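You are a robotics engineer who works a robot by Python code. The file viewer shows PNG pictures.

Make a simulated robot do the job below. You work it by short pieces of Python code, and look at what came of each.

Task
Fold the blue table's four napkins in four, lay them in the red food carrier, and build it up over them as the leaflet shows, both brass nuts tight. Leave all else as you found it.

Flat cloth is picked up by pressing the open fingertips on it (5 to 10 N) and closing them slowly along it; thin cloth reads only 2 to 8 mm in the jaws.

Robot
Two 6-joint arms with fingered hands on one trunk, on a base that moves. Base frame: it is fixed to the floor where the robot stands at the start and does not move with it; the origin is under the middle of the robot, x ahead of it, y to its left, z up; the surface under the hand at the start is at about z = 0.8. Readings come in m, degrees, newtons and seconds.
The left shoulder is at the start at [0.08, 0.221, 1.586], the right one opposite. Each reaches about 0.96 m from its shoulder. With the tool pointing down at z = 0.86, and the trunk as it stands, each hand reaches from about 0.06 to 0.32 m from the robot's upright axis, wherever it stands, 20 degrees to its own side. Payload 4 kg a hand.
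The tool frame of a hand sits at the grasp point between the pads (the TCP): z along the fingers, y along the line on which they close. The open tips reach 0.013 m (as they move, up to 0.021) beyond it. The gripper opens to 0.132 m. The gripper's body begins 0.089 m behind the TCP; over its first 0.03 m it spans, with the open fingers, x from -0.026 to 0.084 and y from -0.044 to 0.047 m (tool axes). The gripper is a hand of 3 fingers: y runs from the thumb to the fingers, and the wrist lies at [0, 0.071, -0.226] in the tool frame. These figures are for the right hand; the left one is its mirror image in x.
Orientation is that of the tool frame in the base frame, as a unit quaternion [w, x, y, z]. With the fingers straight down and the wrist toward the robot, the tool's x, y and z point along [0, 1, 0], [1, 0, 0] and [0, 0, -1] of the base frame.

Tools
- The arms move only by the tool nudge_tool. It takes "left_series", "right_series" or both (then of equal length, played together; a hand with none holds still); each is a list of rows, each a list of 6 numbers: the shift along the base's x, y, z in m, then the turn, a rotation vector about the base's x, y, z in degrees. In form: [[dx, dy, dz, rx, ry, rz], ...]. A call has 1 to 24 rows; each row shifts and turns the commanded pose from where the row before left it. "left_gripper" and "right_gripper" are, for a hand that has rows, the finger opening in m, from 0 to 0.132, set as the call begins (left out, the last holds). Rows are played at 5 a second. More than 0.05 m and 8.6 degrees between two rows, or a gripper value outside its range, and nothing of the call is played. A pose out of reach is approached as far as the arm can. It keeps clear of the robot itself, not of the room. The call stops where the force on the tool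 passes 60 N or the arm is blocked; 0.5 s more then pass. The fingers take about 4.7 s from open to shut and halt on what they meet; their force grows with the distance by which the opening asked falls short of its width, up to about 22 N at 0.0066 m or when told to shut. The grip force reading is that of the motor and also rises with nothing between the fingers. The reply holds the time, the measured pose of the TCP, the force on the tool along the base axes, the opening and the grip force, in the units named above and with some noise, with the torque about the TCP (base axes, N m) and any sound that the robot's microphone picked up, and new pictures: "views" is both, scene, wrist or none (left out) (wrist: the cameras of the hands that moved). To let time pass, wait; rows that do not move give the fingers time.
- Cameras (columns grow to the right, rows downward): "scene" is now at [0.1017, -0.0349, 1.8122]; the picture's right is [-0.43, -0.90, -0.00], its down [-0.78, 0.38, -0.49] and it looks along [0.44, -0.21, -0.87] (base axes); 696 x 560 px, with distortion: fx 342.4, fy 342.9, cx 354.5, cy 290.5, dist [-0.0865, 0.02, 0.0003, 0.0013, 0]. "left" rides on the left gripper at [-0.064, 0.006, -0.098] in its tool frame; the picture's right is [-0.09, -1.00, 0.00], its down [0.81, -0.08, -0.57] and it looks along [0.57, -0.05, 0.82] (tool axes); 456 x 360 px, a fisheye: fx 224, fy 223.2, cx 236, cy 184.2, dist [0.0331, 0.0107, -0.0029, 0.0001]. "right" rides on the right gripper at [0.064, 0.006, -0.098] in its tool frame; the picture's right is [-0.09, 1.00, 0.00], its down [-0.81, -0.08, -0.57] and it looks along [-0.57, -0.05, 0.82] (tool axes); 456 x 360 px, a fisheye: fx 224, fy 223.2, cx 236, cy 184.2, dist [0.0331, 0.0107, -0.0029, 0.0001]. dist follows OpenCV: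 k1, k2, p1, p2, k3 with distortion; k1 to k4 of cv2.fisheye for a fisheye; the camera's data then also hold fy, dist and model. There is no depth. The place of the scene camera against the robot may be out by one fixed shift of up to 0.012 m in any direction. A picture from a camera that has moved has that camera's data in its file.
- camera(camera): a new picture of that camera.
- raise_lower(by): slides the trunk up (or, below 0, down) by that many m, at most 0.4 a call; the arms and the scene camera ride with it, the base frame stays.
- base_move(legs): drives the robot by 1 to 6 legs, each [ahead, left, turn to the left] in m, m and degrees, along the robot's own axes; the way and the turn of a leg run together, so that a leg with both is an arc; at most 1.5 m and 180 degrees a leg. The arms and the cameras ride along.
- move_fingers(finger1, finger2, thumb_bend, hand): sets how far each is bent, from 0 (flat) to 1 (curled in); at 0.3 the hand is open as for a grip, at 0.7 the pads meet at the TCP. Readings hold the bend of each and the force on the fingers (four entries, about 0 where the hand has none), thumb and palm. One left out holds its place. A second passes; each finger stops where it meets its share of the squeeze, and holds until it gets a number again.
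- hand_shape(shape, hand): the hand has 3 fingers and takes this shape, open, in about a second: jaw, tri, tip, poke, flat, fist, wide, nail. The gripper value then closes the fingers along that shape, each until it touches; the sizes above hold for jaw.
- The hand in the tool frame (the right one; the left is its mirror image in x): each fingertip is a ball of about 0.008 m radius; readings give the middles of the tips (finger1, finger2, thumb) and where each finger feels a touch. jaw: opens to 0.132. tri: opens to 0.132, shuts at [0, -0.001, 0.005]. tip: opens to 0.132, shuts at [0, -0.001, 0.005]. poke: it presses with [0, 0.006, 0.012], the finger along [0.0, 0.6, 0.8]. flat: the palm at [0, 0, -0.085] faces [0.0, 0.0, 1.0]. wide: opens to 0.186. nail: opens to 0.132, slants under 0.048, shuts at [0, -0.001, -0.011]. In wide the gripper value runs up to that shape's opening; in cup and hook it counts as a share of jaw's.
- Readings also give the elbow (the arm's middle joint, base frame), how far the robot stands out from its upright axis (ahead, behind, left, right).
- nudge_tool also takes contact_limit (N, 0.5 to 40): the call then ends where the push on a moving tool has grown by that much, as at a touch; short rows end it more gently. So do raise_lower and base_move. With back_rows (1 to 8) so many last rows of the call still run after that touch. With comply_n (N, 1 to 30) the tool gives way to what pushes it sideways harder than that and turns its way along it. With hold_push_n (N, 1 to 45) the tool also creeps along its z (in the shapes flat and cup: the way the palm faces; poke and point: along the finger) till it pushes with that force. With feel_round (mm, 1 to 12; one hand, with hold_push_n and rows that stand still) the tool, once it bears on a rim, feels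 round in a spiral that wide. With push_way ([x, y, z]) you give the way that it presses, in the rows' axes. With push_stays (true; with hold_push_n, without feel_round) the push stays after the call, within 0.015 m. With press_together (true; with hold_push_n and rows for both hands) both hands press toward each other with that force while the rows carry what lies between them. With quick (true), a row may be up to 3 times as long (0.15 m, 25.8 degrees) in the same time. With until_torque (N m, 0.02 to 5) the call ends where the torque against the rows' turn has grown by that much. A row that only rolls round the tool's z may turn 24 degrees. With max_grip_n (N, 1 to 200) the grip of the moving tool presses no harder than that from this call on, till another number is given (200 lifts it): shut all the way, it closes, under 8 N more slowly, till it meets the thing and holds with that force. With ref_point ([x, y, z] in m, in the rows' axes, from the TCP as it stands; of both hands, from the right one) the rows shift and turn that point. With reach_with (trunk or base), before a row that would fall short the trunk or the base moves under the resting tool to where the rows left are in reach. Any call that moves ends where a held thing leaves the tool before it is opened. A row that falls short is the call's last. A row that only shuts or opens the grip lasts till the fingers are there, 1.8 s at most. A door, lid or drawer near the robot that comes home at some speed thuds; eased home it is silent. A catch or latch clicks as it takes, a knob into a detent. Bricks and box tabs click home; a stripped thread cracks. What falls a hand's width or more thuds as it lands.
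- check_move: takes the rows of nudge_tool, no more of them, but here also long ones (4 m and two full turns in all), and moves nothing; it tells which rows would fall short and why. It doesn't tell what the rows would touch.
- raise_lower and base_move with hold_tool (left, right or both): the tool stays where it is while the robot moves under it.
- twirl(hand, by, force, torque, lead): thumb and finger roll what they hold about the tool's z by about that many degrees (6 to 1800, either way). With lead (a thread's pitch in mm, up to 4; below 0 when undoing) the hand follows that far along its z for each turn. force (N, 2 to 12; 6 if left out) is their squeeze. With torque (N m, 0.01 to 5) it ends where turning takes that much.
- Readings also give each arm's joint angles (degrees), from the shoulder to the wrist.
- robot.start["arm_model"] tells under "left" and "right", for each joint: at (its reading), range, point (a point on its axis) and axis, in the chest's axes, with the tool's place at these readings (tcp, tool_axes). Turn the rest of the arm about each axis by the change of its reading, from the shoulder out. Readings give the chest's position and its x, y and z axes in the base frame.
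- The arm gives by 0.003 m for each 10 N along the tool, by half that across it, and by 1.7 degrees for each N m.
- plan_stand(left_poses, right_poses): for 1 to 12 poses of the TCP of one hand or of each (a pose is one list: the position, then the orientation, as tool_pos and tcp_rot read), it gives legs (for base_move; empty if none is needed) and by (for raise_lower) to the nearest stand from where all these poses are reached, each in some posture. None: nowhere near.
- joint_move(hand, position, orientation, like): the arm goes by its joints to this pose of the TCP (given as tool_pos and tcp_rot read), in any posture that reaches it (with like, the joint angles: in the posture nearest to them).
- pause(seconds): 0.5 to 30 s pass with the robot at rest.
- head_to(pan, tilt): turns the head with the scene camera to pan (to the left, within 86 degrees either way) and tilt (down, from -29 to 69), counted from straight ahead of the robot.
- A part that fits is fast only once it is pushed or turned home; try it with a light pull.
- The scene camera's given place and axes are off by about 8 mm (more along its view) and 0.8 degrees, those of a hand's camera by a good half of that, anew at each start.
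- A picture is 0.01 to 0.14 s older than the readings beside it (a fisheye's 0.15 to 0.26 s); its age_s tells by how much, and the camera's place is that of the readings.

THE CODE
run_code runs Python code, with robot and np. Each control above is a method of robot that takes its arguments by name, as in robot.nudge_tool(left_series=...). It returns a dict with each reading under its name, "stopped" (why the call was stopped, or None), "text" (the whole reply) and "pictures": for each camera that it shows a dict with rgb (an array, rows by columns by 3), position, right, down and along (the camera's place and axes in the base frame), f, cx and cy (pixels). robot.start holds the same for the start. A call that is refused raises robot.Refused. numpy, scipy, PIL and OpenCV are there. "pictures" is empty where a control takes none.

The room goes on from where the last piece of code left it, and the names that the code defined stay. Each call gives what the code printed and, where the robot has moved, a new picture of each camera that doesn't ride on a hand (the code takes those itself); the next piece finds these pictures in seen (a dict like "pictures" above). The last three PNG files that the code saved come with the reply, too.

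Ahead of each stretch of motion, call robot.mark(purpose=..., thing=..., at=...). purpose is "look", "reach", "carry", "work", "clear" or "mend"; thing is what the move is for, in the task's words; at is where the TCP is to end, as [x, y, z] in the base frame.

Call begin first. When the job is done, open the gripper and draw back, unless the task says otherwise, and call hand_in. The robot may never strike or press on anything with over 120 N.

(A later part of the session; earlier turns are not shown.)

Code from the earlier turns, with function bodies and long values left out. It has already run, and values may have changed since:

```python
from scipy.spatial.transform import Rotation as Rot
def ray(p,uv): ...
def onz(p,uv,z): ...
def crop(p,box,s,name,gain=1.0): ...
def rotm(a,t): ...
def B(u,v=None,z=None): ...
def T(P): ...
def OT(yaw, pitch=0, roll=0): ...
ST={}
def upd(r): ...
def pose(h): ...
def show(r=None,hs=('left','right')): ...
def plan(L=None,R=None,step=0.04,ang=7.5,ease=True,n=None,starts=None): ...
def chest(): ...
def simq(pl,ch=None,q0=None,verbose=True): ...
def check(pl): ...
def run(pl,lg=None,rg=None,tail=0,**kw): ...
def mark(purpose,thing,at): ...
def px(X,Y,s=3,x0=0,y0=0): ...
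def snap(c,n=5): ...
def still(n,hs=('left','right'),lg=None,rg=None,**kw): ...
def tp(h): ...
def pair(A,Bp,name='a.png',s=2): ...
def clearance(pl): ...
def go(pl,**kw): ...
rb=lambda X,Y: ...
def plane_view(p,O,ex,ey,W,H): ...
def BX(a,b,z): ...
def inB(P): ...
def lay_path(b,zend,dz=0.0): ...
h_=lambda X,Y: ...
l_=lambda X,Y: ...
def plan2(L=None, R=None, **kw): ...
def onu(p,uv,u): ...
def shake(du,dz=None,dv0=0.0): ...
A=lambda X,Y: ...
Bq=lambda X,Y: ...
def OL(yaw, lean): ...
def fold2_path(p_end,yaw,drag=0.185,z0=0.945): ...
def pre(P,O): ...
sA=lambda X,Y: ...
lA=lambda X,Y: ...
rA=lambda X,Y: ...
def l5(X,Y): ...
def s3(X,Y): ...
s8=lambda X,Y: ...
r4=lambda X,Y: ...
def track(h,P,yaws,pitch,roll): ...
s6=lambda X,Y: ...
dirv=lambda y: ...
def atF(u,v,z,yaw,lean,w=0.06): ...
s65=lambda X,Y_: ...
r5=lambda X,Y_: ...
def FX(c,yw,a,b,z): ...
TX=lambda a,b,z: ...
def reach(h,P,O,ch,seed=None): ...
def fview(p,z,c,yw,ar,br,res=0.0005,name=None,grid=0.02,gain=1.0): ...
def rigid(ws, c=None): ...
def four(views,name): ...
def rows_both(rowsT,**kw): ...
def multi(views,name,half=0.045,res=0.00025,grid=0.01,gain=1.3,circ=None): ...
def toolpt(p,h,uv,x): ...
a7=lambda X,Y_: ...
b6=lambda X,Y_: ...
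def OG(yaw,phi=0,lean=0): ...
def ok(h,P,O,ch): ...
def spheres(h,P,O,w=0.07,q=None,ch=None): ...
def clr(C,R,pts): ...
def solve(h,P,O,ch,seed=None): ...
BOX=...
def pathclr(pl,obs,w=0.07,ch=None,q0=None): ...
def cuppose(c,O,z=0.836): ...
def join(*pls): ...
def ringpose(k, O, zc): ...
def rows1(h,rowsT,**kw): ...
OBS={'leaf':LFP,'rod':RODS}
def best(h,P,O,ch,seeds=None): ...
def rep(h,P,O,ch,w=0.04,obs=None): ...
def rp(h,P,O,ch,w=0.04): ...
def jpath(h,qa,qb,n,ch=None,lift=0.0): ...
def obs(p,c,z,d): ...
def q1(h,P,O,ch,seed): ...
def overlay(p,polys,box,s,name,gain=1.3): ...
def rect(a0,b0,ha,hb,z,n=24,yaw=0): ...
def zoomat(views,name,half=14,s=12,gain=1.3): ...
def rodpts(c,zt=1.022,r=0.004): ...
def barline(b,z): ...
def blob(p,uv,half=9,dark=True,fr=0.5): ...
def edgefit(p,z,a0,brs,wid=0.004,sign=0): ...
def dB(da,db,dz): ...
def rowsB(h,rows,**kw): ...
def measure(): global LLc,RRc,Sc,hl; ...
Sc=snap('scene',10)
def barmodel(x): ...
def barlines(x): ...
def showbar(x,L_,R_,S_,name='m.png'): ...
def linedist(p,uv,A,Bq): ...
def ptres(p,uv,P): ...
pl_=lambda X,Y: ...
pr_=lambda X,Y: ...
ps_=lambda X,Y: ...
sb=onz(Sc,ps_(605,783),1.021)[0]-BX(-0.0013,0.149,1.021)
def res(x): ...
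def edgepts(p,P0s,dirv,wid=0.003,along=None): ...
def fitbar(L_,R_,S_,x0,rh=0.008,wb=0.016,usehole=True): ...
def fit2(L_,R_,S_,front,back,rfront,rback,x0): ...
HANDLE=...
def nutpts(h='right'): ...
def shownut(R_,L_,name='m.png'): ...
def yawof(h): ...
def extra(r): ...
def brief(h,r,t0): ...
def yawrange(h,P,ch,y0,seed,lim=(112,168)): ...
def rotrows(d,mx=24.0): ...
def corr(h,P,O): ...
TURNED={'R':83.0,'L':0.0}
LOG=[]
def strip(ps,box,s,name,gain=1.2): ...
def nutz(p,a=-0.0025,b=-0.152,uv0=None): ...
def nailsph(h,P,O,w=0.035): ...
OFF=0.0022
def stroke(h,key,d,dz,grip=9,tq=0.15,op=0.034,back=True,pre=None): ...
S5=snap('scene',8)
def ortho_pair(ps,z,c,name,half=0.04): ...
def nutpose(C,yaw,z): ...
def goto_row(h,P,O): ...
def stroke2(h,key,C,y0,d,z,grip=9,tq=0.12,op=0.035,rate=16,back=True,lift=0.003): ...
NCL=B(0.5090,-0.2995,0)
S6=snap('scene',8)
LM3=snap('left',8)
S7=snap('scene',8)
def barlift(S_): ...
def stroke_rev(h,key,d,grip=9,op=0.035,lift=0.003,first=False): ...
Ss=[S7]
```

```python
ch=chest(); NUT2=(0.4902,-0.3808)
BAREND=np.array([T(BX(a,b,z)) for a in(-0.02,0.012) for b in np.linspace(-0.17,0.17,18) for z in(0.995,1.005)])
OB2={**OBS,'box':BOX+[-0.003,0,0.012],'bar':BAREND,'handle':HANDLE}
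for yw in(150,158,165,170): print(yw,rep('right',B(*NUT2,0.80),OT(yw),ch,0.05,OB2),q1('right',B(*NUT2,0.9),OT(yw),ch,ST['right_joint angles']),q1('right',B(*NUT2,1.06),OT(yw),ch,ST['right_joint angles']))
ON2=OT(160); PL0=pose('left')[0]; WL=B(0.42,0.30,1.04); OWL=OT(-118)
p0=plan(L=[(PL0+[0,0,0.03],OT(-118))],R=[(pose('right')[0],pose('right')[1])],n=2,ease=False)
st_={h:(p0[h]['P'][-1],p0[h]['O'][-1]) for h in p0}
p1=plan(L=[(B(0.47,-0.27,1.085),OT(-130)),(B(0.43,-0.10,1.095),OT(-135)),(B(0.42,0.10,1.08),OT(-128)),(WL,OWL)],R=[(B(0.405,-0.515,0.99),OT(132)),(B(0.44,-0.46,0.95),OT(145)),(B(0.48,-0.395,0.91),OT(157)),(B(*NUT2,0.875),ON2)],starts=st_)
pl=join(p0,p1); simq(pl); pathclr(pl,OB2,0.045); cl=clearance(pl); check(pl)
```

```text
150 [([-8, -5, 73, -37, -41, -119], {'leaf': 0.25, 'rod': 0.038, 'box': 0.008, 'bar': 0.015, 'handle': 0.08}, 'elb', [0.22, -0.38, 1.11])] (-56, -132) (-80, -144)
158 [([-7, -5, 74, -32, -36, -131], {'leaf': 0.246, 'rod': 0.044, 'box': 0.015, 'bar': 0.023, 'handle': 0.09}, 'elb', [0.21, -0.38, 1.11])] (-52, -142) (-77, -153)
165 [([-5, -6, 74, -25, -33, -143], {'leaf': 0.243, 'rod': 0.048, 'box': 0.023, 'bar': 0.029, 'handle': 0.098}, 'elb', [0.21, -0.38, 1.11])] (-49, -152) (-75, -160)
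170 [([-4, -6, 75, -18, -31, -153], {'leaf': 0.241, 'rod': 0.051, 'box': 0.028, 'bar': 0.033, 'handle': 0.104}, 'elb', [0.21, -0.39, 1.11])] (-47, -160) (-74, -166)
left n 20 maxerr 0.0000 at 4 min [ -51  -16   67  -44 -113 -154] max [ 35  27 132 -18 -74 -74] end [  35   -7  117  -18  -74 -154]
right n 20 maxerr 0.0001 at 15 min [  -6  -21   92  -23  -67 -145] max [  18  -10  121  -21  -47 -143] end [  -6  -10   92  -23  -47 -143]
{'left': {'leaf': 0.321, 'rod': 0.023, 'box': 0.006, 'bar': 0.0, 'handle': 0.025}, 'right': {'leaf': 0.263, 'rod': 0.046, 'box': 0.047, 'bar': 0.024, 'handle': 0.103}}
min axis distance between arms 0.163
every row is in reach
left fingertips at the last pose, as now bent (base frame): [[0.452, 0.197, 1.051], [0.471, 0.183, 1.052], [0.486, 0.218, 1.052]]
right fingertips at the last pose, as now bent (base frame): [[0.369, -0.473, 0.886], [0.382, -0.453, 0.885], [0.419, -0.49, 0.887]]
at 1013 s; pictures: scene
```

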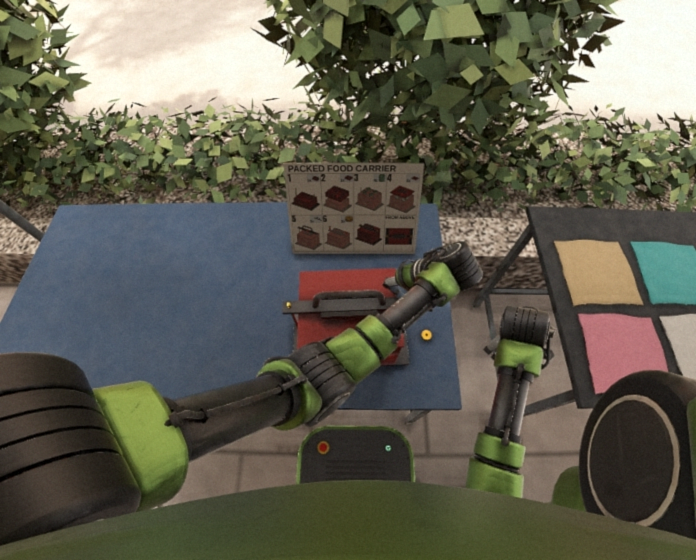

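```python
ON2=OT(166)
p1=plan(L=[(B(0.47,-0.27,1.085),OT(-130)),(B(0.43,-0.10,1.095),OT(-135)),(B(0.42,0.10,1.08),OT(-128)),(WL,OWL)],R=[(B(0.405,-0.515,0.99),OT(132)),(B(0.44,-0.46,0.95),OT(146)),(B(0.48,-0.395,0.91),OT(162)),(B(*NUT2,0.875),ON2)],starts=st_)
pl=join(p0,p1)
mark('clear','first brass nut',WL)
r=still(1,hs=('left',),lg=0.036)
mark('reach','the second brass nut (left hand draws aside)',B(*NUT2,0.875))
r=go(pl,rg=0.043,tail=2); print(r['stopped']); show()
RM1=snap('right',6); LW=snap('left',6); pair(LW,RM1,'h.png')
multi([(RM1,NUT2,0.8138)],'m.png',half=0.03,res=0.00015,grid=0.005,circ=(0.004,0.015))
```

```text
left n 20 maxerr 0.0000 at 0 min [ -51  -16   67  -44 -113 -154] max [ 35  27 131 -18 -74 -74] end [  35   -7  116  -18  -74 -154]
right n 20 maxerr 0.0001 at 15 min [  -5  -21   92  -22  -67 -152] max [  18  -10  121  -18  -45 -145] end [  -5  -10   92  -18  -45 -152]
None
left T [0.4184 0.3    1.0398] z [-0.   -0.01 -1.  ] y [-0.47 -0.88  0.01] F [ 1.  -0.8 -0.1] w 0.0362 g 0.1 ff [0.0, 0.1, 0.0, 0.0, 0.0, 0.0] q [  35   -7  117  -17  -74 -154]
right T [ 0.4896 -0.38    0.8756] z [ 0. -0. -1.] y [-0.97  0.25 -0.  ] F [ 0.7  0.7 -0.5] w 0.0429 g 0.0 ff [0.1, 0.0, 0.0, 0.0, 0.0, 0.0] q [  -6  -11   92  -18  -45 -151]
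at 1019 s; pictures: scene, h.png, m.png
```

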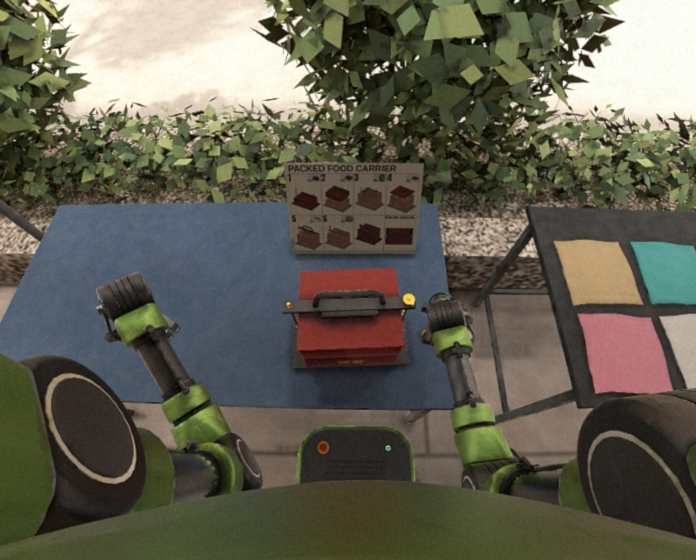

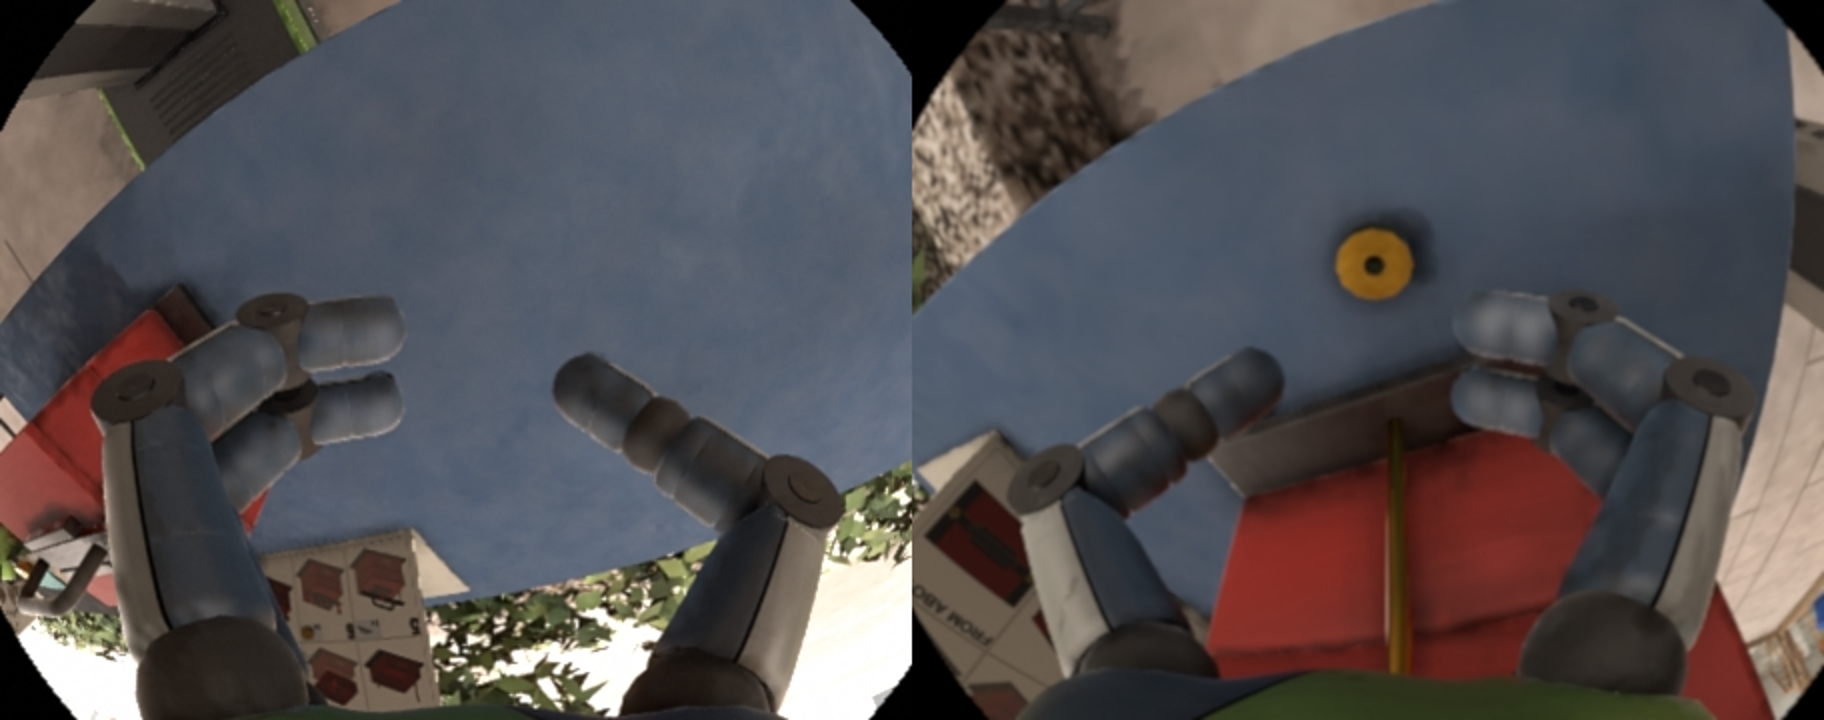

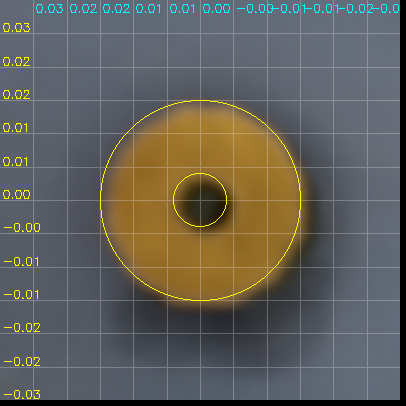

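```python
NUT2=(0.4894,-0.3814)
Pn=B(*NUT2,0.8015)-ON2[:,1]*0.002
mark('reach','the second brass nut',Pn)
pl=plan(R=[(Pn+[0,0,0.03],ON2),(Pn,ON2)],step=0.018); pathclr(pl,OB2,0.045)
r=go(pl); print(r['stopped']); show(hs=('right',))
r=still(3,hs=('right',),hold_push_n=3); print(r['stopped']); show(hs=('right',)); print(r.get('right_touch'))
r=still(4,hs=('right',),rg=0,max_grip_n=6,hold_push_n=3); print(r['stopped']); show(hs=('right',)); print(ST['right_fingertips'],r.get('right_touch'))
RM2=snap('right',6); crop(RM2,(100,60,356,260),3.5,'h.png',1.3)
S8=snap('scene',10)
zoomat([(S8,rodpts(T(BX(-0.0013,0.149,0)+sb)[:2],1.021,0.003)),(Sc,rodpts(T(BX(-0.0013,0.149,0)+sb)[:2],1.021,0.003))],'m.png',half=10,s=20,gain=1.2)
```

```text
{'right': {'leaf': 0.243, 'rod': 0.048, 'box': 0.025, 'bar': 0.022, 'handle': 0.099}}
right n 6 maxerr 0.0002 at 6 min [  -5  -11   75  -23  -45 -151] max [  -5   -6   92  -18  -32 -145] end [  -5   -6   75  -23  -32 -145]
None
right T [ 0.4909 -0.3818  0.8013] z [ 0.    0.01 -1.  ] y [-0.97  0.24  0.  ] F [ 0.4  0.6 -0.5] w 0.0429 g 0.0 ff [0.0, 0.1, 0.1, 0.1, 0.0, 0.0] q [  -5   -6   75  -22  -32 -146]
None
right T [ 0.4913 -0.3817  0.7984] z [ 0.    0.01 -1.  ] y [-0.97  0.24 -0.  ] F [0.2 0.7 0.3] w 0.0432 g 0.1 ff [0.0, 0.0, 0.0, 0.1, 1.6, 0.0] q [  -5   -6   74  -23  -31 -146]
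[None, None, [0.0034, -0.0315, -0.0008]]
None
right T [ 0.4912 -0.3818  0.7972] z [ 0.    0.01 -1.  ] y [-0.97  0.24 -0.  ] F [0.2 1.  2.9] w 0.0243 g 6.3 ff [2.2, 2.9, 0.1, 0.0, 7.7, 0.0] q [  -5   -6   74  -23  -31 -145]
[[0.0126, 0.0181, -0.0116], [-0.012, 0.0182, -0.0106], [0.0001, -0.021, -0.0134]] [[0.0091, 0.0123, -0.0112], [-0.0078, 0.0133, -0.011], [-0.0005, -0.0166, -0.0099]]
at 1024 s; pictures: scene, h.png, m.png
```

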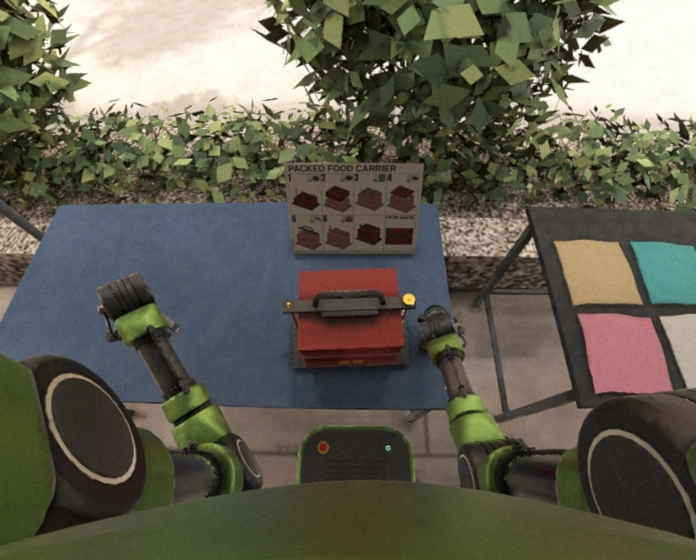

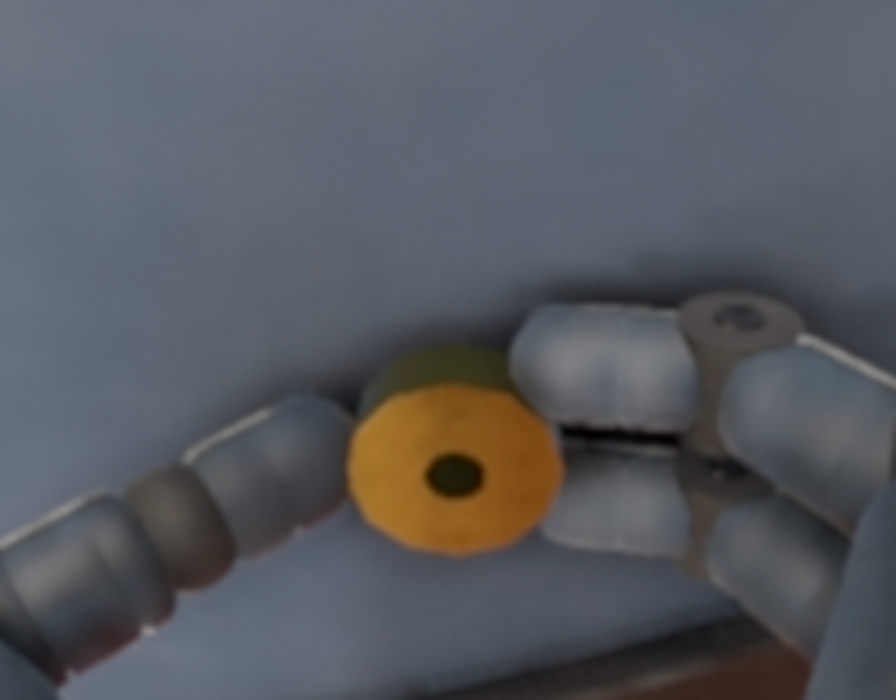

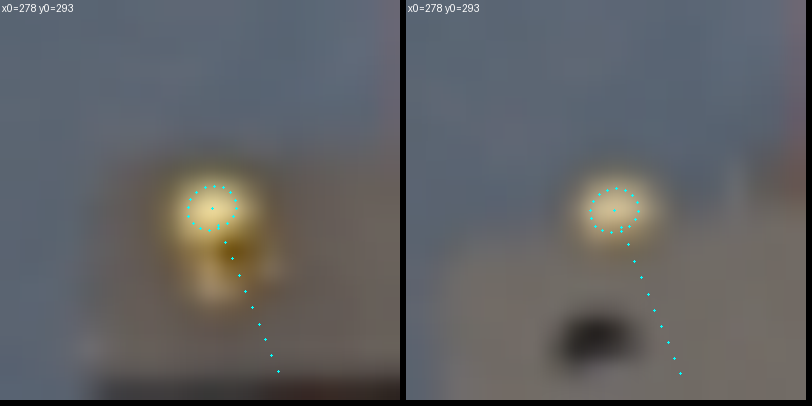

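```python
HANDLE=HANDLE+[-0.002,0,0.002]; OB2['handle']=HANDLE
PR0=pose('right')[0]; RODL=BX(-0.0013,0.149,0); ON3=OT(210)
pA=plan(R=[(PR0+[0,0,0.024],ON2)],n=3,ease=False)
HN=RODL+[0,0,1.052]-ON3[:,1]*0.0015
pB=plan(R=[(B(0.488,-0.386,0.95),ON2),(B(0.47,-0.375,1.06),OT(166)),(B(0.445,-0.27,1.095),OT(176)),(B(0.44,-0.10,1.095),OT(194)),(B(0.475,-0.015,1.085),OT(207)),(HN,ON3)],starts={'right':(pA['right']['P'][-1],ON2)})
pl=join(pA,pB); simq(pl); o_=pathclr(pl,OB2,0.035); cl=clearance(pl); assert cl>0.135 and min(o_['right'].values())>0.015
mark('carry','second brass nut, onto the left rod',HN)
r=go(pl,tail=3); print(r['stopped']); show(hs=('right',)); print(r.get('right_touch'))
RM3=snap('right',8); crop(RM3,(150,100,310,240),6,'h.png',1.3)
multi([(RM3,T(RODL)[:2],z) for z in (1.021,1.004)],'m.png',half=0.03,res=0.00015,grid=0.005,circ=(0.003,0.0045))
```

```text
right n 21 maxerr 0.0002 at 1 min [ -49  -13   73  -23  -85 -161] max [  -4   15  129  -13  -31 -146] end [ -49   15   92  -13  -69 -161]
{'right': {'leaf': 0.246, 'rod': 0.028, 'box': 0.025, 'bar': 0.023, 'handle': 0.033}}
min axis distance between arms 0.253
right n 21 maxerr 0.0002 at 1 min [ -49  -13   73  -23  -85 -161] max [  -4   15  129  -13  -31 -146] end [ -49   15   92  -13  -69 -161]
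None
right T [0.4927 0.0011 1.0506] z [ 0.   -0.01 -1.  ] y [-0.86 -0.5   0.  ] F [ 0.1  1.5 -1. ] w 0.024 g 5.7 ff [1.9, 2.4, 0.0, 0.0, 4.4, 0.1] q [ -49   15   92  -13  -69 -161]
[[0.0086, 0.0124, -0.0105], [-0.0091, 0.0127, -0.0112], [-0.0007, -0.0141, -0.0129]]
at 1030 s; pictures: scene, h.png, m.png
```

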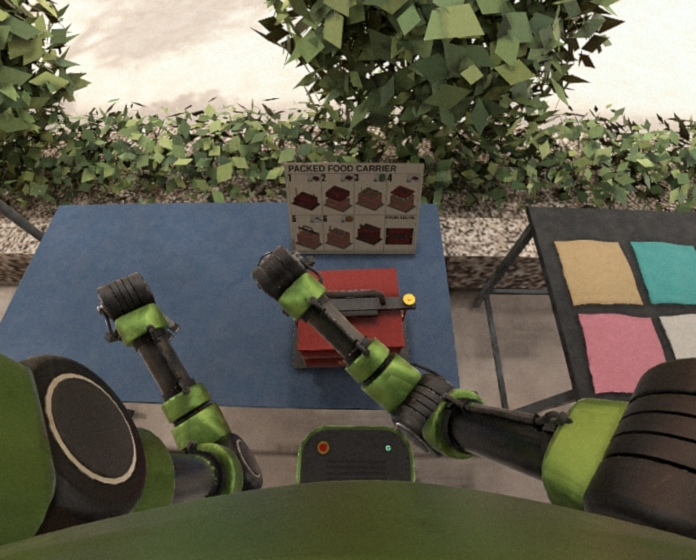

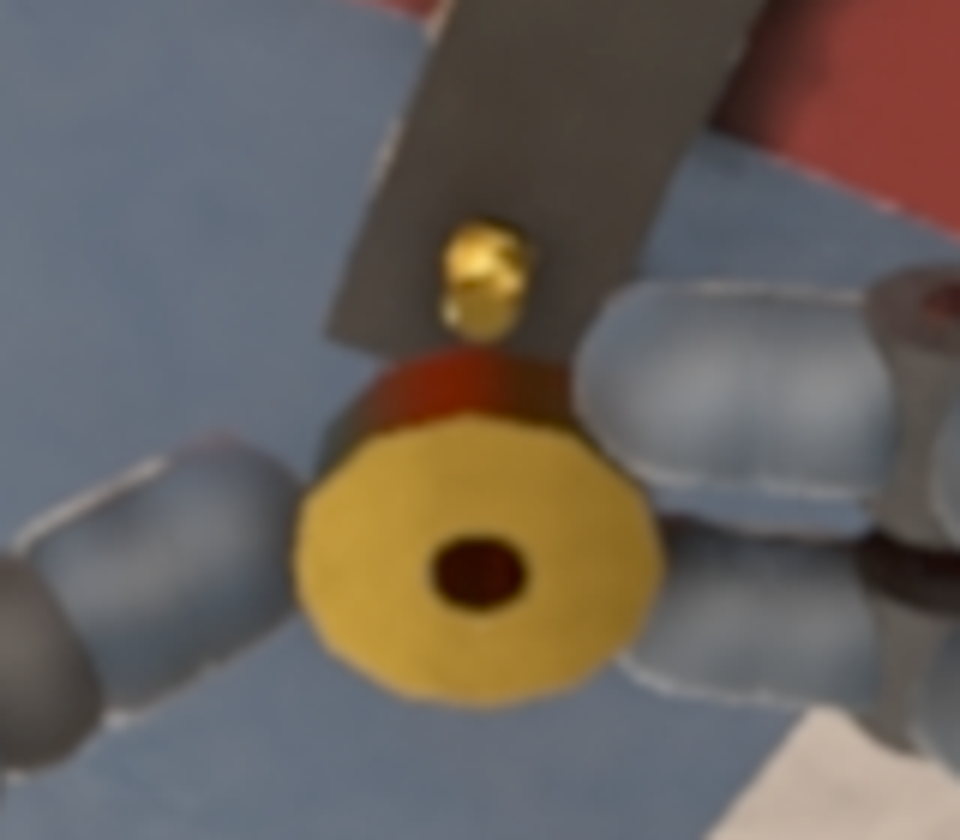

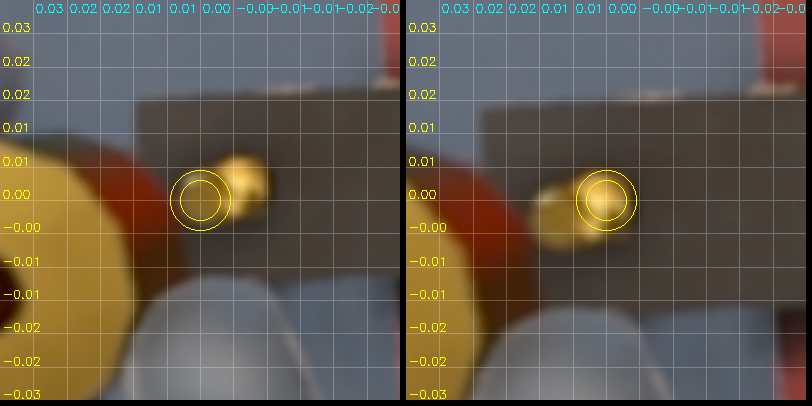

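```python
P,O=pose('right'); o=(RM3['position']-P)@O; d=ray(RM3,px(479,573,6,150,100))[0]@O; nt=o+d*(-0.0164-o[2])/d[2]; print(nt.round(4))
RODL=onz(RM3,px(479,310,6,150,100),1.021)[0]; print(inB(RODL).round(4)); RODL[2]=0
PN=RODL+[0,0,1.021]-ON3@np.array([nt[0],nt[1],0])
mark('carry','second brass nut, onto the left rod',PN-[0,0,0.012])
pl=plan(R=[(PN+[0,0,0.008],ON3),(PN+[0,0,0.001],ON3)],step=0.01); r=run(pl,tail=1); show(hs=('right',)); print(inB(pose('right')[0]+pose('right')[1]@nt))
r=rows1('right',[(0,0,-0.002)]*5,contact_limit=3); print(r['stopped']); show(hs=('right',))
RM4=snap('right',6); crop(RM4,(150,100,310,240),6,'h.png',1.3)
```

```text
[-0.0001  0.0011 -0.0164]
[-9.000e-04  1.485e-01  1.021e+00]
right T [4.9380e-01 2.0000e-04 1.0228e+00] z [-0.  0. -1.] y [-0.86 -0.5  -0.  ] F [ 0.5  0.9 -0.3] w 0.024 g 5.7 ff [1.9, 2.5, 0.0, 0.1, 4.3, 0.0] q [ -49   14   88  -13  -65 -160]
[-9.41549557e-04  1.48033590e-01  1.03919976e+00]
None
right T [4.9350e-01 2.0000e-04 1.0124e+00] z [-0.  0. -1.] y [-0.86 -0.5  -0.  ] F [ 0.6  1.1 -0.5] w 0.024 g 6.2 ff [1.8, 2.5, 0.0, 0.0, 4.3, 0.0] q [ -49   14   87  -13  -63 -159]
at 1033 s; pictures: scene, h.png
```

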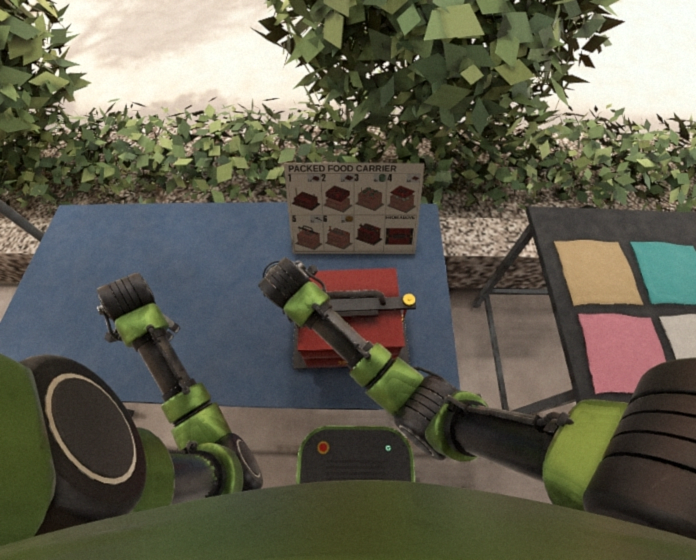

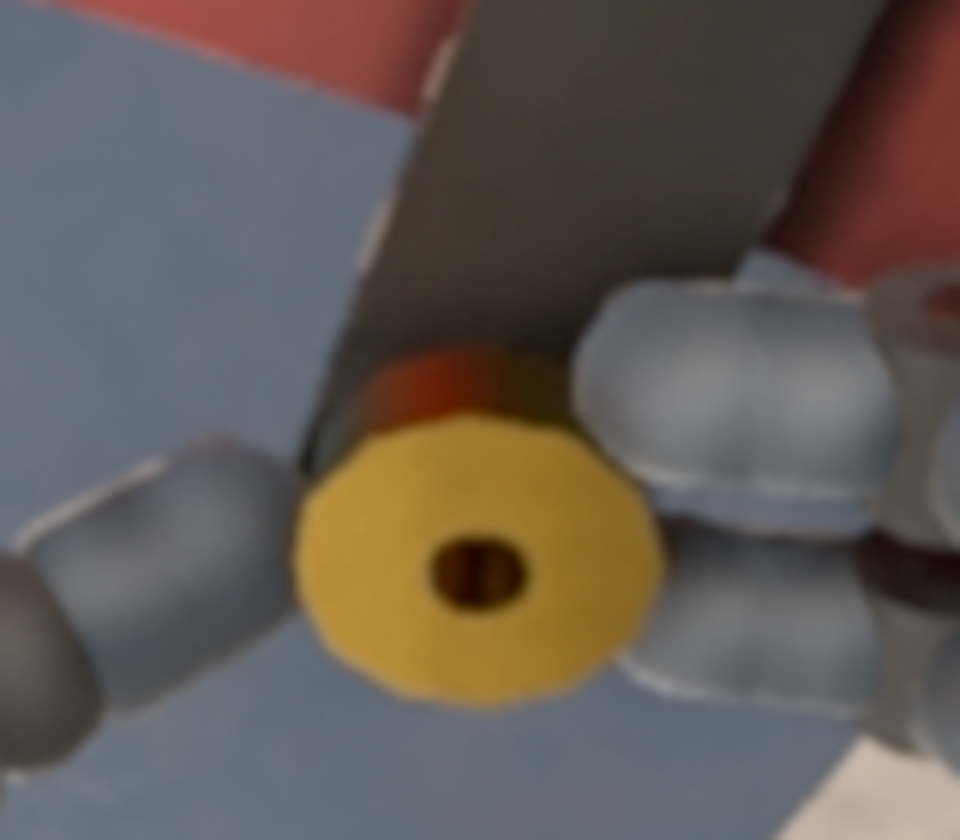

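```python
r=still(7,hs=('right',),hold_push_n=3); print(r['stopped']); show(hs=('right',)); print(T(ST['right_mean force']))
mark('work','screw down the second brass nut',RODL+[0,0,1.006])
t0=ST['time_s']; ref=[round(float(x),5) for x in pose('right')[1]@np.array([nt[0],nt[1],0])]
r=upd(robot.nudge_tool(right_series=rotrows(-92,16),hold_push_n=3,until_torque=0.15,ref_point=ref)); brief('right',r,t0); print(r.get('right_touch')); TURNED['L']=210-yawof('right')%360
RM5=snap('right',6); crop(RM5,(100,60,356,260),4,'h.png',1.3)
```

```text
None
right T [4.9390e-01 6.0000e-04 1.0076e+00] z [ 0.  0. -1.] y [-0.86 -0.5  -0.  ] F [0.1 1.4 3.1] w 0.0243 g 6.1 ff [2.4, 3.4, 0.1, 0.0, 4.9, 0.1] q [ -49   14   86  -13  -62 -159]
[0.16846432 1.71526085 0.37      ]
1.9s yaw 118.0 [ 4.9200e-01 -5.0000e-04  1.0071e+00] F [-3.2  0.6  1.7] M [-0.01 -0.04  0.05] w 0.023 ff [2.9, 3.7, 0.0, 0.0, 4.2, 0.0] j7 -71.3 []
[[0.0092, 0.0117, -0.0099], [-0.0089, 0.0139, -0.0109], [-0.002, -0.0131, -0.0135]]
at 1036 s; pictures: scene, h.png
```

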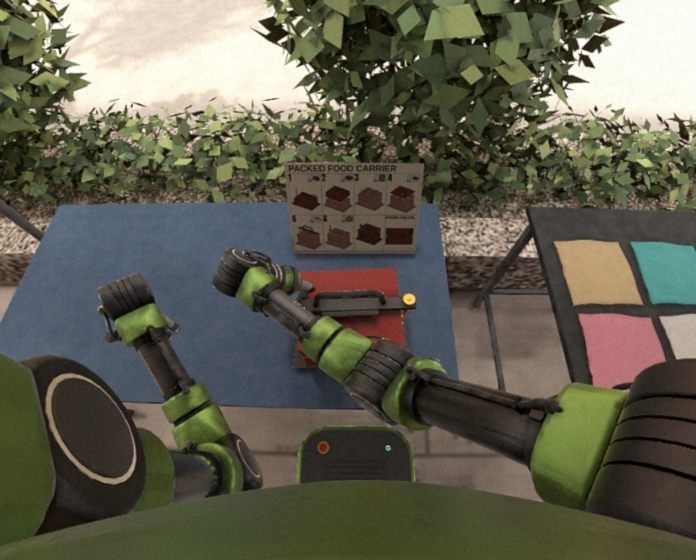

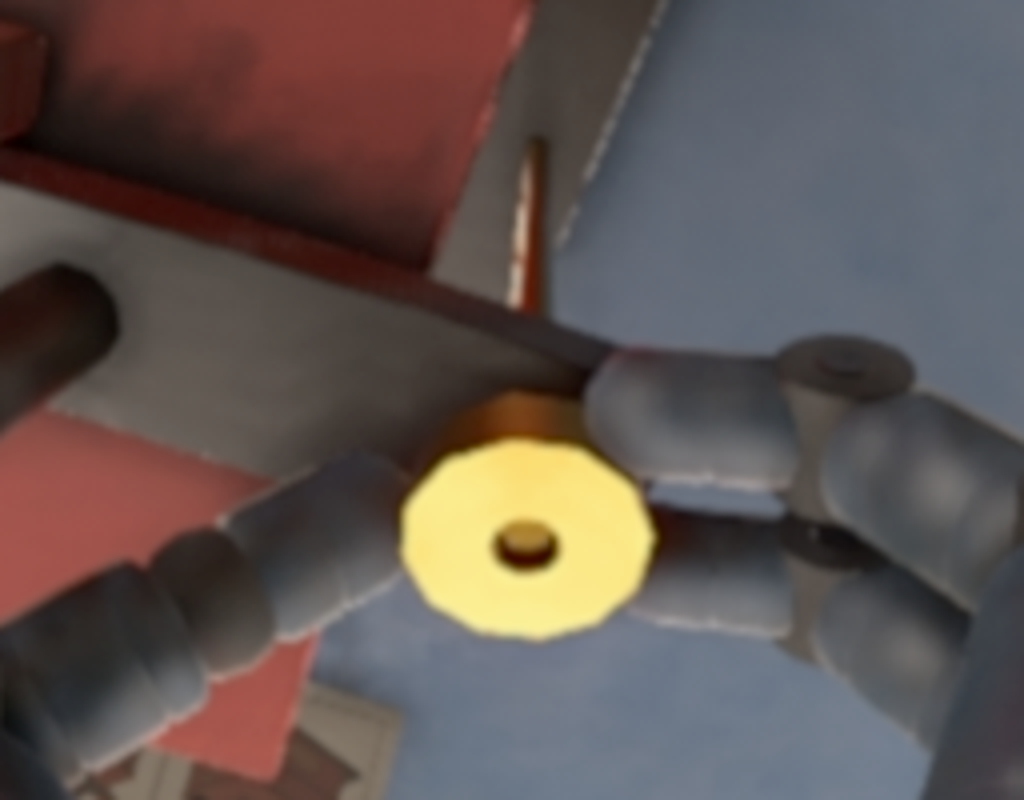

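```python
REF=np.array([-0.0012,0.002,0]); CL=B(0.4922,0.001,0)
def ret(h,C,y0,z,op=0.035,lift=0.003):
    t0=ST['time_s']; P,O=pose(h); d=(y0-yawof(h)+180)%360-180; ref=O@REF
    Cn=P+ref; sh=C+[0,0,z+lift]-Cn
    Rz=rotm([0,0,1],np.radians(d)); tilt=np.degrees(Rot.from_matrix(OT(y0)@(Rz@O).T).as_rotvec())
    rows=[[0]*6,[float(x) for x in sh]+[0,0,0]]+rotrows(d)+[[0,0,0,0,0,0],[0,0,-lift,0,0,0]]
    r=upd(robot.nudge_tool(**{h+'_series':rows,h+'_gripper':op},ref_point=[round(float(x),5) for x in ref])); brief(h,r,t0)
    if np.linalg.norm(ST[h+'_ft_force'])>4: r['stopped']='force on the open hand'
    return r
def turn(h,key,d,grip=9,tq=0.12,rate=18.4,wait=True):
    t0=ST['time_s']; ya=yawof(h)
    r=upd(robot.nudge_tool(**{h+'_series':([[0]*6] if wait else [])+rotrows(-d,rate),h+'_gripper':0},max_grip_n=grip,until_torque=tq,ref_point=[round(float(x),5) for x in pose(h)[1]@REF])); brief(h,r,t0)
    TURNED[key]+=-((yawof(h)-ya+180)%360-180); return r
z=1.0088
for i in range(3):
    r=ret('right',CL,210,z)
    if r['stopped']: break
    r=turn('right','L',92); z-=0.0003
    if r['stopped']: break
print(TURNED,r.get('right_touch'))
RM5=snap('right',6); multi([(RM5,T(CL)[:2],zz) for zz in (1.024,1.023,1.004)],'m.png',half=0.03,res=0.00015,grid=0.005,circ=(0.004,0.015))
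```

```text
2.6s yaw -149.9 [4.9570e-01 2.0000e-04 1.0081e+00] F [-0.1  0.8 -0.2] M [-0.15 -0.01 -0.01] w 0.0351 ff [0.0, 0.0, 0.0, 0.0, 0.0, 0.0] j7 -159.2 []
2.7s yaw 118.0 [ 0.4908 -0.0022  1.0073] F [-6.3  2.7 -0.4] M [-0.16 -0.06  0.04] w 0.0205 ff [5.2, 5.6, 0.0, 0.1, 5.6, 0.0] j7 -71.4 []
3.3s yaw -150.0 [4.9710e-01 1.0000e-03 1.0089e+00] F [ 0.   0.8 -0.6] M [-0.13 -0.03 -0.02] w 0.0351 ff [0.0, 0.0, 0.0, 0.0, 0.1, 0.1] j7 -159.1 []
2.6s yaw 117.9 [ 0.4916 -0.0021  1.0082] F [-6.9  0.1 -0.8] M [-0.15 -0.    0.03] w 0.0205 ff [6.0, 4.3, 0.0, 0.2, 6.3, 0.0] j7 -71.2 []
3.8s yaw -150.0 [0.4975 0.0017 1.0087] F [-0.1  0.4 -0.3] M [-0.05 -0.03  0.  ] w 0.0354 ff [0.0, 0.0, 0.0, 0.0, 0.0, 0.1] j7 -159.1 []
2.7s yaw 118.0 [ 0.4926 -0.0021  1.008 ] F [-7.3 -1.8 -0.7] M [ 0.   -0.11  0.08] w 0.0216 ff [5.9, 3.5, 0.1, 0.0, 6.1, 0.0] j7 -71.3 []
{'R': np.float64(1552.2763456349694), 'L': np.float64(367.98399681466776)} [[0.0091, 0.0135, -0.0102], [-0.0104, 0.016, -0.0106], [-0.0021, -0.0107, -0.013]]
at 1054 s; pictures: scene, m.png
```

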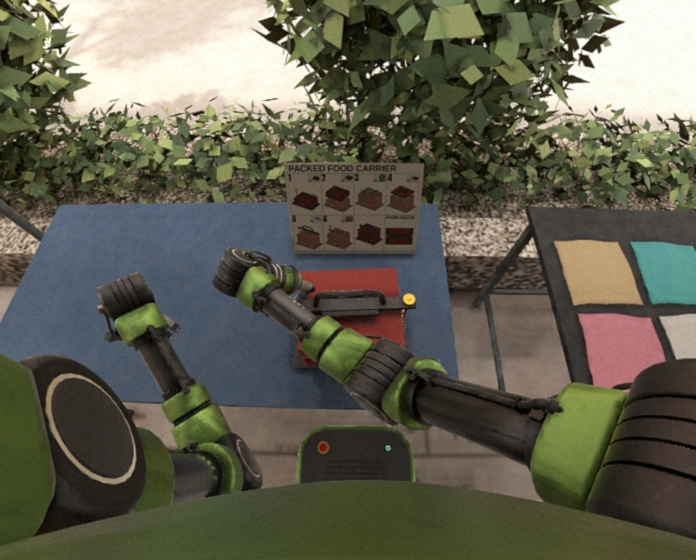

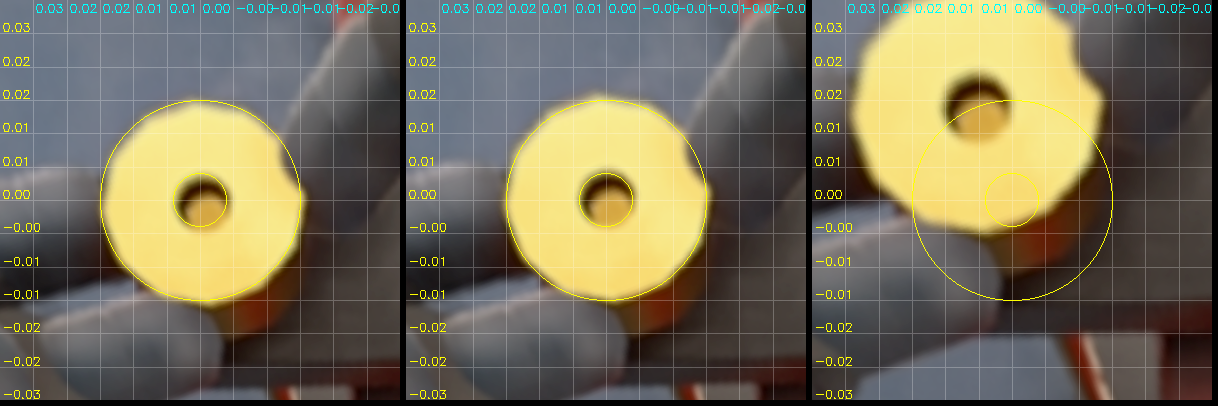

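```python
FREE={'P':B(0.4975,0.0017,1.0087)}
def ret(h,C,y0,z,op=0.035,lift=0.003,d=92):
    t0=ST['time_s']; P,O=pose(h); ref=O@REF
    sh=C+[0,0,z]-OT(y0)@REF-FREE['P']; sh[:2]*=1.0 if np.linalg.norm(sh[:2])>0.0015 else 0.4
    rows=[[0]*6,[float(x) for x in sh+[0,0,lift]]+[0,0,0]]+rotrows(d)+[[0,0,0,0,0,0],[0,0,-lift,0,0,0]]
    r=upd(robot.nudge_tool(**{h+'_series':rows,h+'_gripper':op},ref_point=[round(float(x),5) for x in ref])); brief(h,r,t0)
    FREE['P']=pose(h)[0]
    if np.linalg.norm(ST[h+'_ft_force'])>4: r['stopped']='force on the open hand'
    return r
z=1.0078
for i in range(3):
    r=ret('right',CL,210,z)
    if r['stopped']: break
    r=turn('right','L',92); z-=0.0003
    if r['stopped']: break
print(TURNED,r.get('right_touch'),r['stopped'])
RM5=snap('right',6); multi([(RM5,T(CL)[:2],zz) for zz in (1.023,1.022,1.004)],'m.png',half=0.03,res=0.00015,grid=0.005,circ=(0.004,0.015))
```

```text
3.8s yaw -150.2 [4.9440e-01 7.0000e-04 1.0081e+00] F [-0.1  0.8 -0.6] M [-0.12 -0.03 -0.02] w 0.0343 ff [0.1, 0.0, 0.0, 0.0, 0.1, 0.0] j7 -158.7 []
2.6s yaw 118.0 [ 0.4917 -0.0013  1.0077] F [-0.3  2.7 -0.2] M [-0.04 -0.02  0.03] w 0.0197 ff [3.4, 6.5, 0.1, 0.1, 7.0, 0.0] j7 -71.3 []
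3.1s yaw -150.2 [4.9420e-01 7.0000e-04 1.0074e+00] F [-0.3 -0.1 -0.3] M [-0.01 -0.05  0.  ] w 0.0348 ff [0.1, 0.1, 0.0, 0.0, 0.0, 0.0] j7 -158.6 []
2.6s yaw 117.8 [ 0.4913 -0.0013  1.0069] F [-0.1  3.6 -0.8] M [-0.09  0.04  0.03] w 0.0208 ff [3.0, 5.8, 0.0, 0.0, 5.4, 0.0] j7 -71.1 []
3.1s yaw -150.2 [4.9430e-01 9.0000e-04 1.0073e+00] F [-0.3 -0.3 -0.6] M [ 0.06 -0.04  0.  ] w 0.0348 ff [0.1, 0.1, 0.1, 0.0, 0.0, 0.1] j7 -158.7 []
2.6s yaw 117.7 [ 4.9170e-01 -9.0000e-04  1.0067e+00] F [-0.1  4.1 -0.8] M [-0.16 -0.01  0.04] w 0.0208 ff [3.1, 6.3, 0.0, 0.0, 5.8, 0.1] j7 -71.1 []
{'R': np.float64(1552.2763456349694), 'L': np.float64(643.822732572278)} [[0.0081, 0.0115, -0.011], [-0.0109, 0.0139, -0.0106], [-0.0022, -0.0123, -0.0118]] None
at 1072 s; pictures: scene, m.png
```

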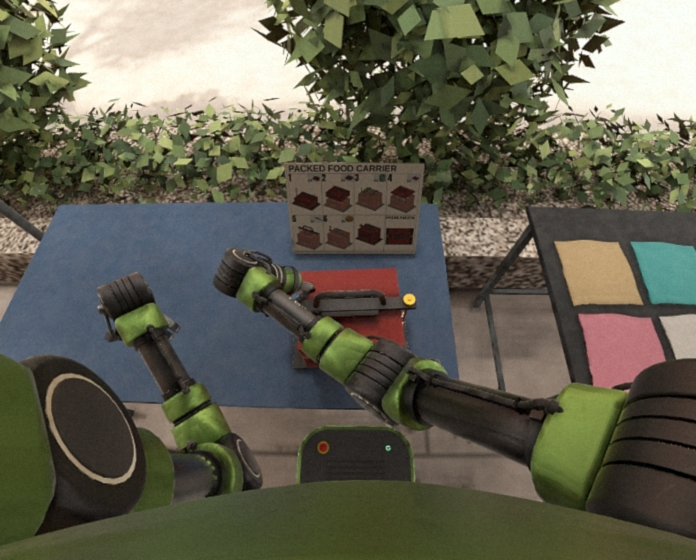

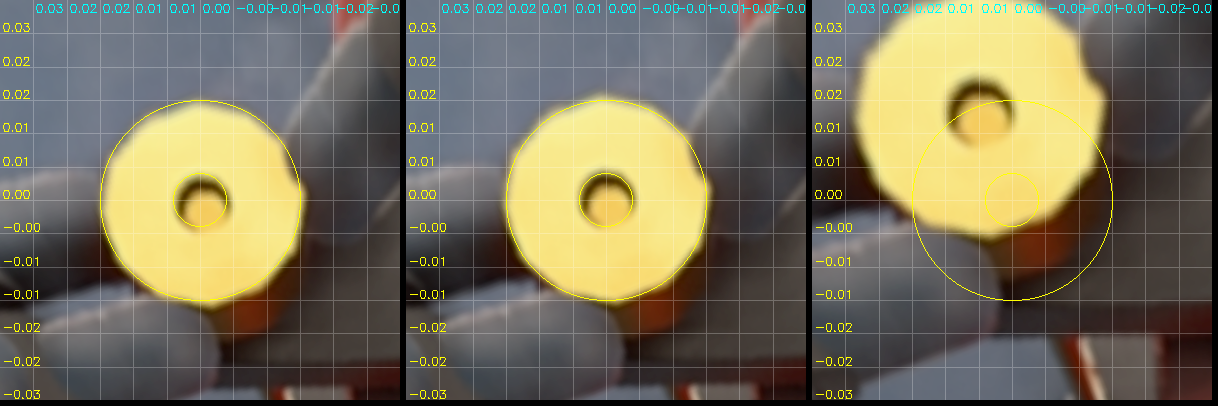

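```python
CL=B(0.4922,0.0015,0)
for i in range(9):
    r=ret('right',CL,210,max(z,1.0063))
    if r['stopped']: break
    r=turn('right','L',92); z-=0.0003
    if r['stopped']: break
print(TURNED,r.get('right_touch'),r['stopped'])
RM5=snap('right',6); multi([(RM5,T(CL)[:2],zz) for zz in (1.0205,1.0195,1.004)],'m.png',half=0.03,res=0.00015,grid=0.005,circ=(0.004,0.015))
```

```text
2.8s yaw -150.1 [0.4952 0.0013 1.0078] F [ 0.   0.3 -0.7] M [-0.05 -0.02  0.  ] w 0.0348 ff [0.0, 0.0, 0.1, 0.0, 0.0, 0.0] j7 -158.9 []
2.6s yaw 117.9 [ 0.4916 -0.0014  1.0063] F [-1.3  1.2 -0.9] M [-0.11  0.05  0.02] w 0.0211 ff [3.5, 5.1, 0.0, 0.1, 7.0, 0.0] j7 -71.1 []
2.9s yaw -150.2 [4.9460e-01 9.0000e-04 1.0059e+00] F [0.4 1.2 0.1] M [-0.21  0.07 -0.03] w 0.0351 ff [0.1, 0.2, 0.0, 0.0, 0.0, 0.2] j7 -158.6 []
2.4s yaw 151.8 [0.4935 0.002  1.0062] F [3.4 9.  0.2] M [-0.28 -0.03 -0.02] w 0.0211 ff [4.7, 3.2, 0.0, 0.0, 7.6, 0.1] j7 -99.6 ['stopped in row 6 (right hand): the torque grew by the amount asked; the commanded pose is now the measured one']
{'R': np.float64(1552.2763456349694), 'L': np.float64(793.7162809818597)} [[0.0097, 0.0142, -0.0115], [-0.0082, 0.0119, -0.0109], [0.0011, -0.0119, -0.0125]] stopped in row 6 (right hand): the torque grew by the amount asked; the commanded pose is now the measured one
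at 1082 s; pictures: scene, m.png
```

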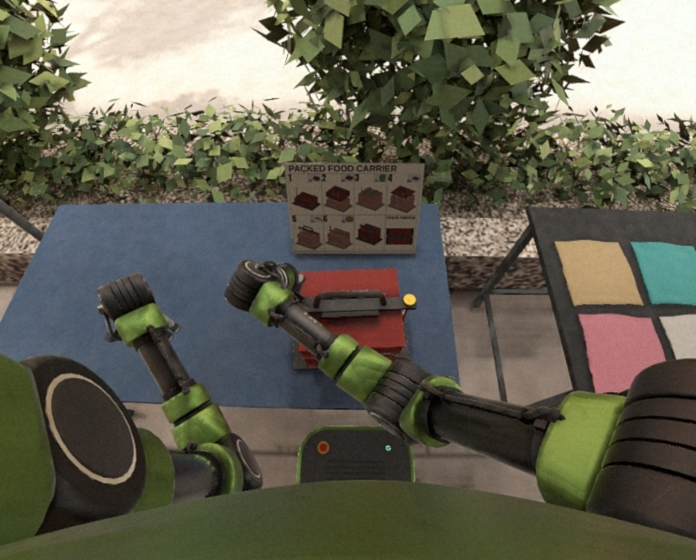

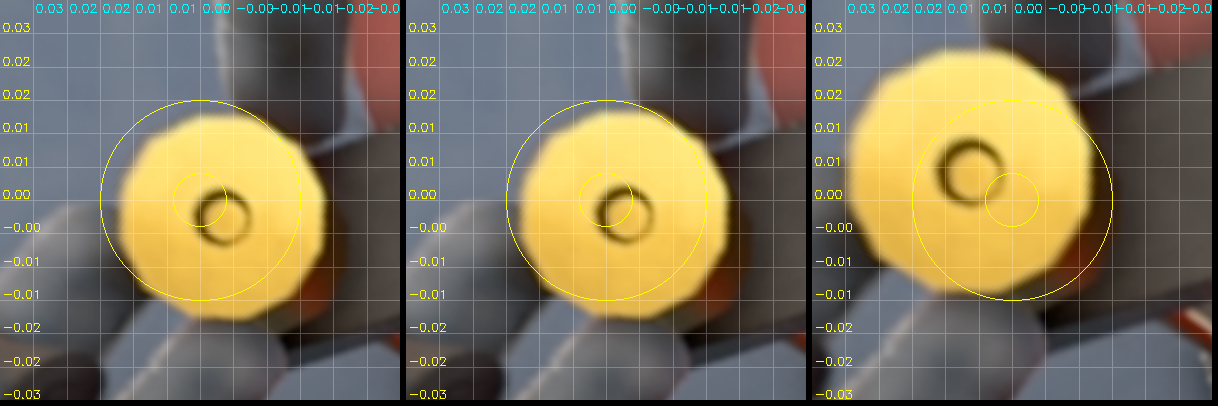

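```python
mark('mend','second brass nut: free the thumb from the bar and grip a little higher',CL+[0,0,1.0075])
r=upd(robot.nudge_tool(right_series=[[0]*6,[0,0,0.004,0,0,0],[0]*6,[0]*6],right_gripper=0.035)); brief('right',r,ST['time_s']); print(ST['right_fingertips'])
RM5=snap('right',6); multi([(RM5,T(CL)[:2],zz) for zz in (1.022,1.021,1.004)],'m.png',half=0.03,res=0.00015,grid=0.005,circ=(0.004,0.015))
S9=snap('scene',8); strip([S8,S9],(275,255,435,380),5,'m2.png',1.4); crop(RM5,(100,60,356,260),4,'h.png',1.3)
```

```text
0.0s yaw 153.1 [ 4.9330e-01 -2.0000e-04  1.0094e+00] F [-0.1  0.7 -0.7] M [-0.12 -0.04 -0.01] w 0.0354 ff [0.1, 0.1, 0.0, 0.0, 0.0, 0.1] j7 -101.2 []
[[0.012, 0.0261, -0.0111], [-0.0118, 0.0262, -0.0112], [-0.0005, -0.0279, -0.012]]
at 1085 s; pictures: scene, m.png, m2.png, h.png
```

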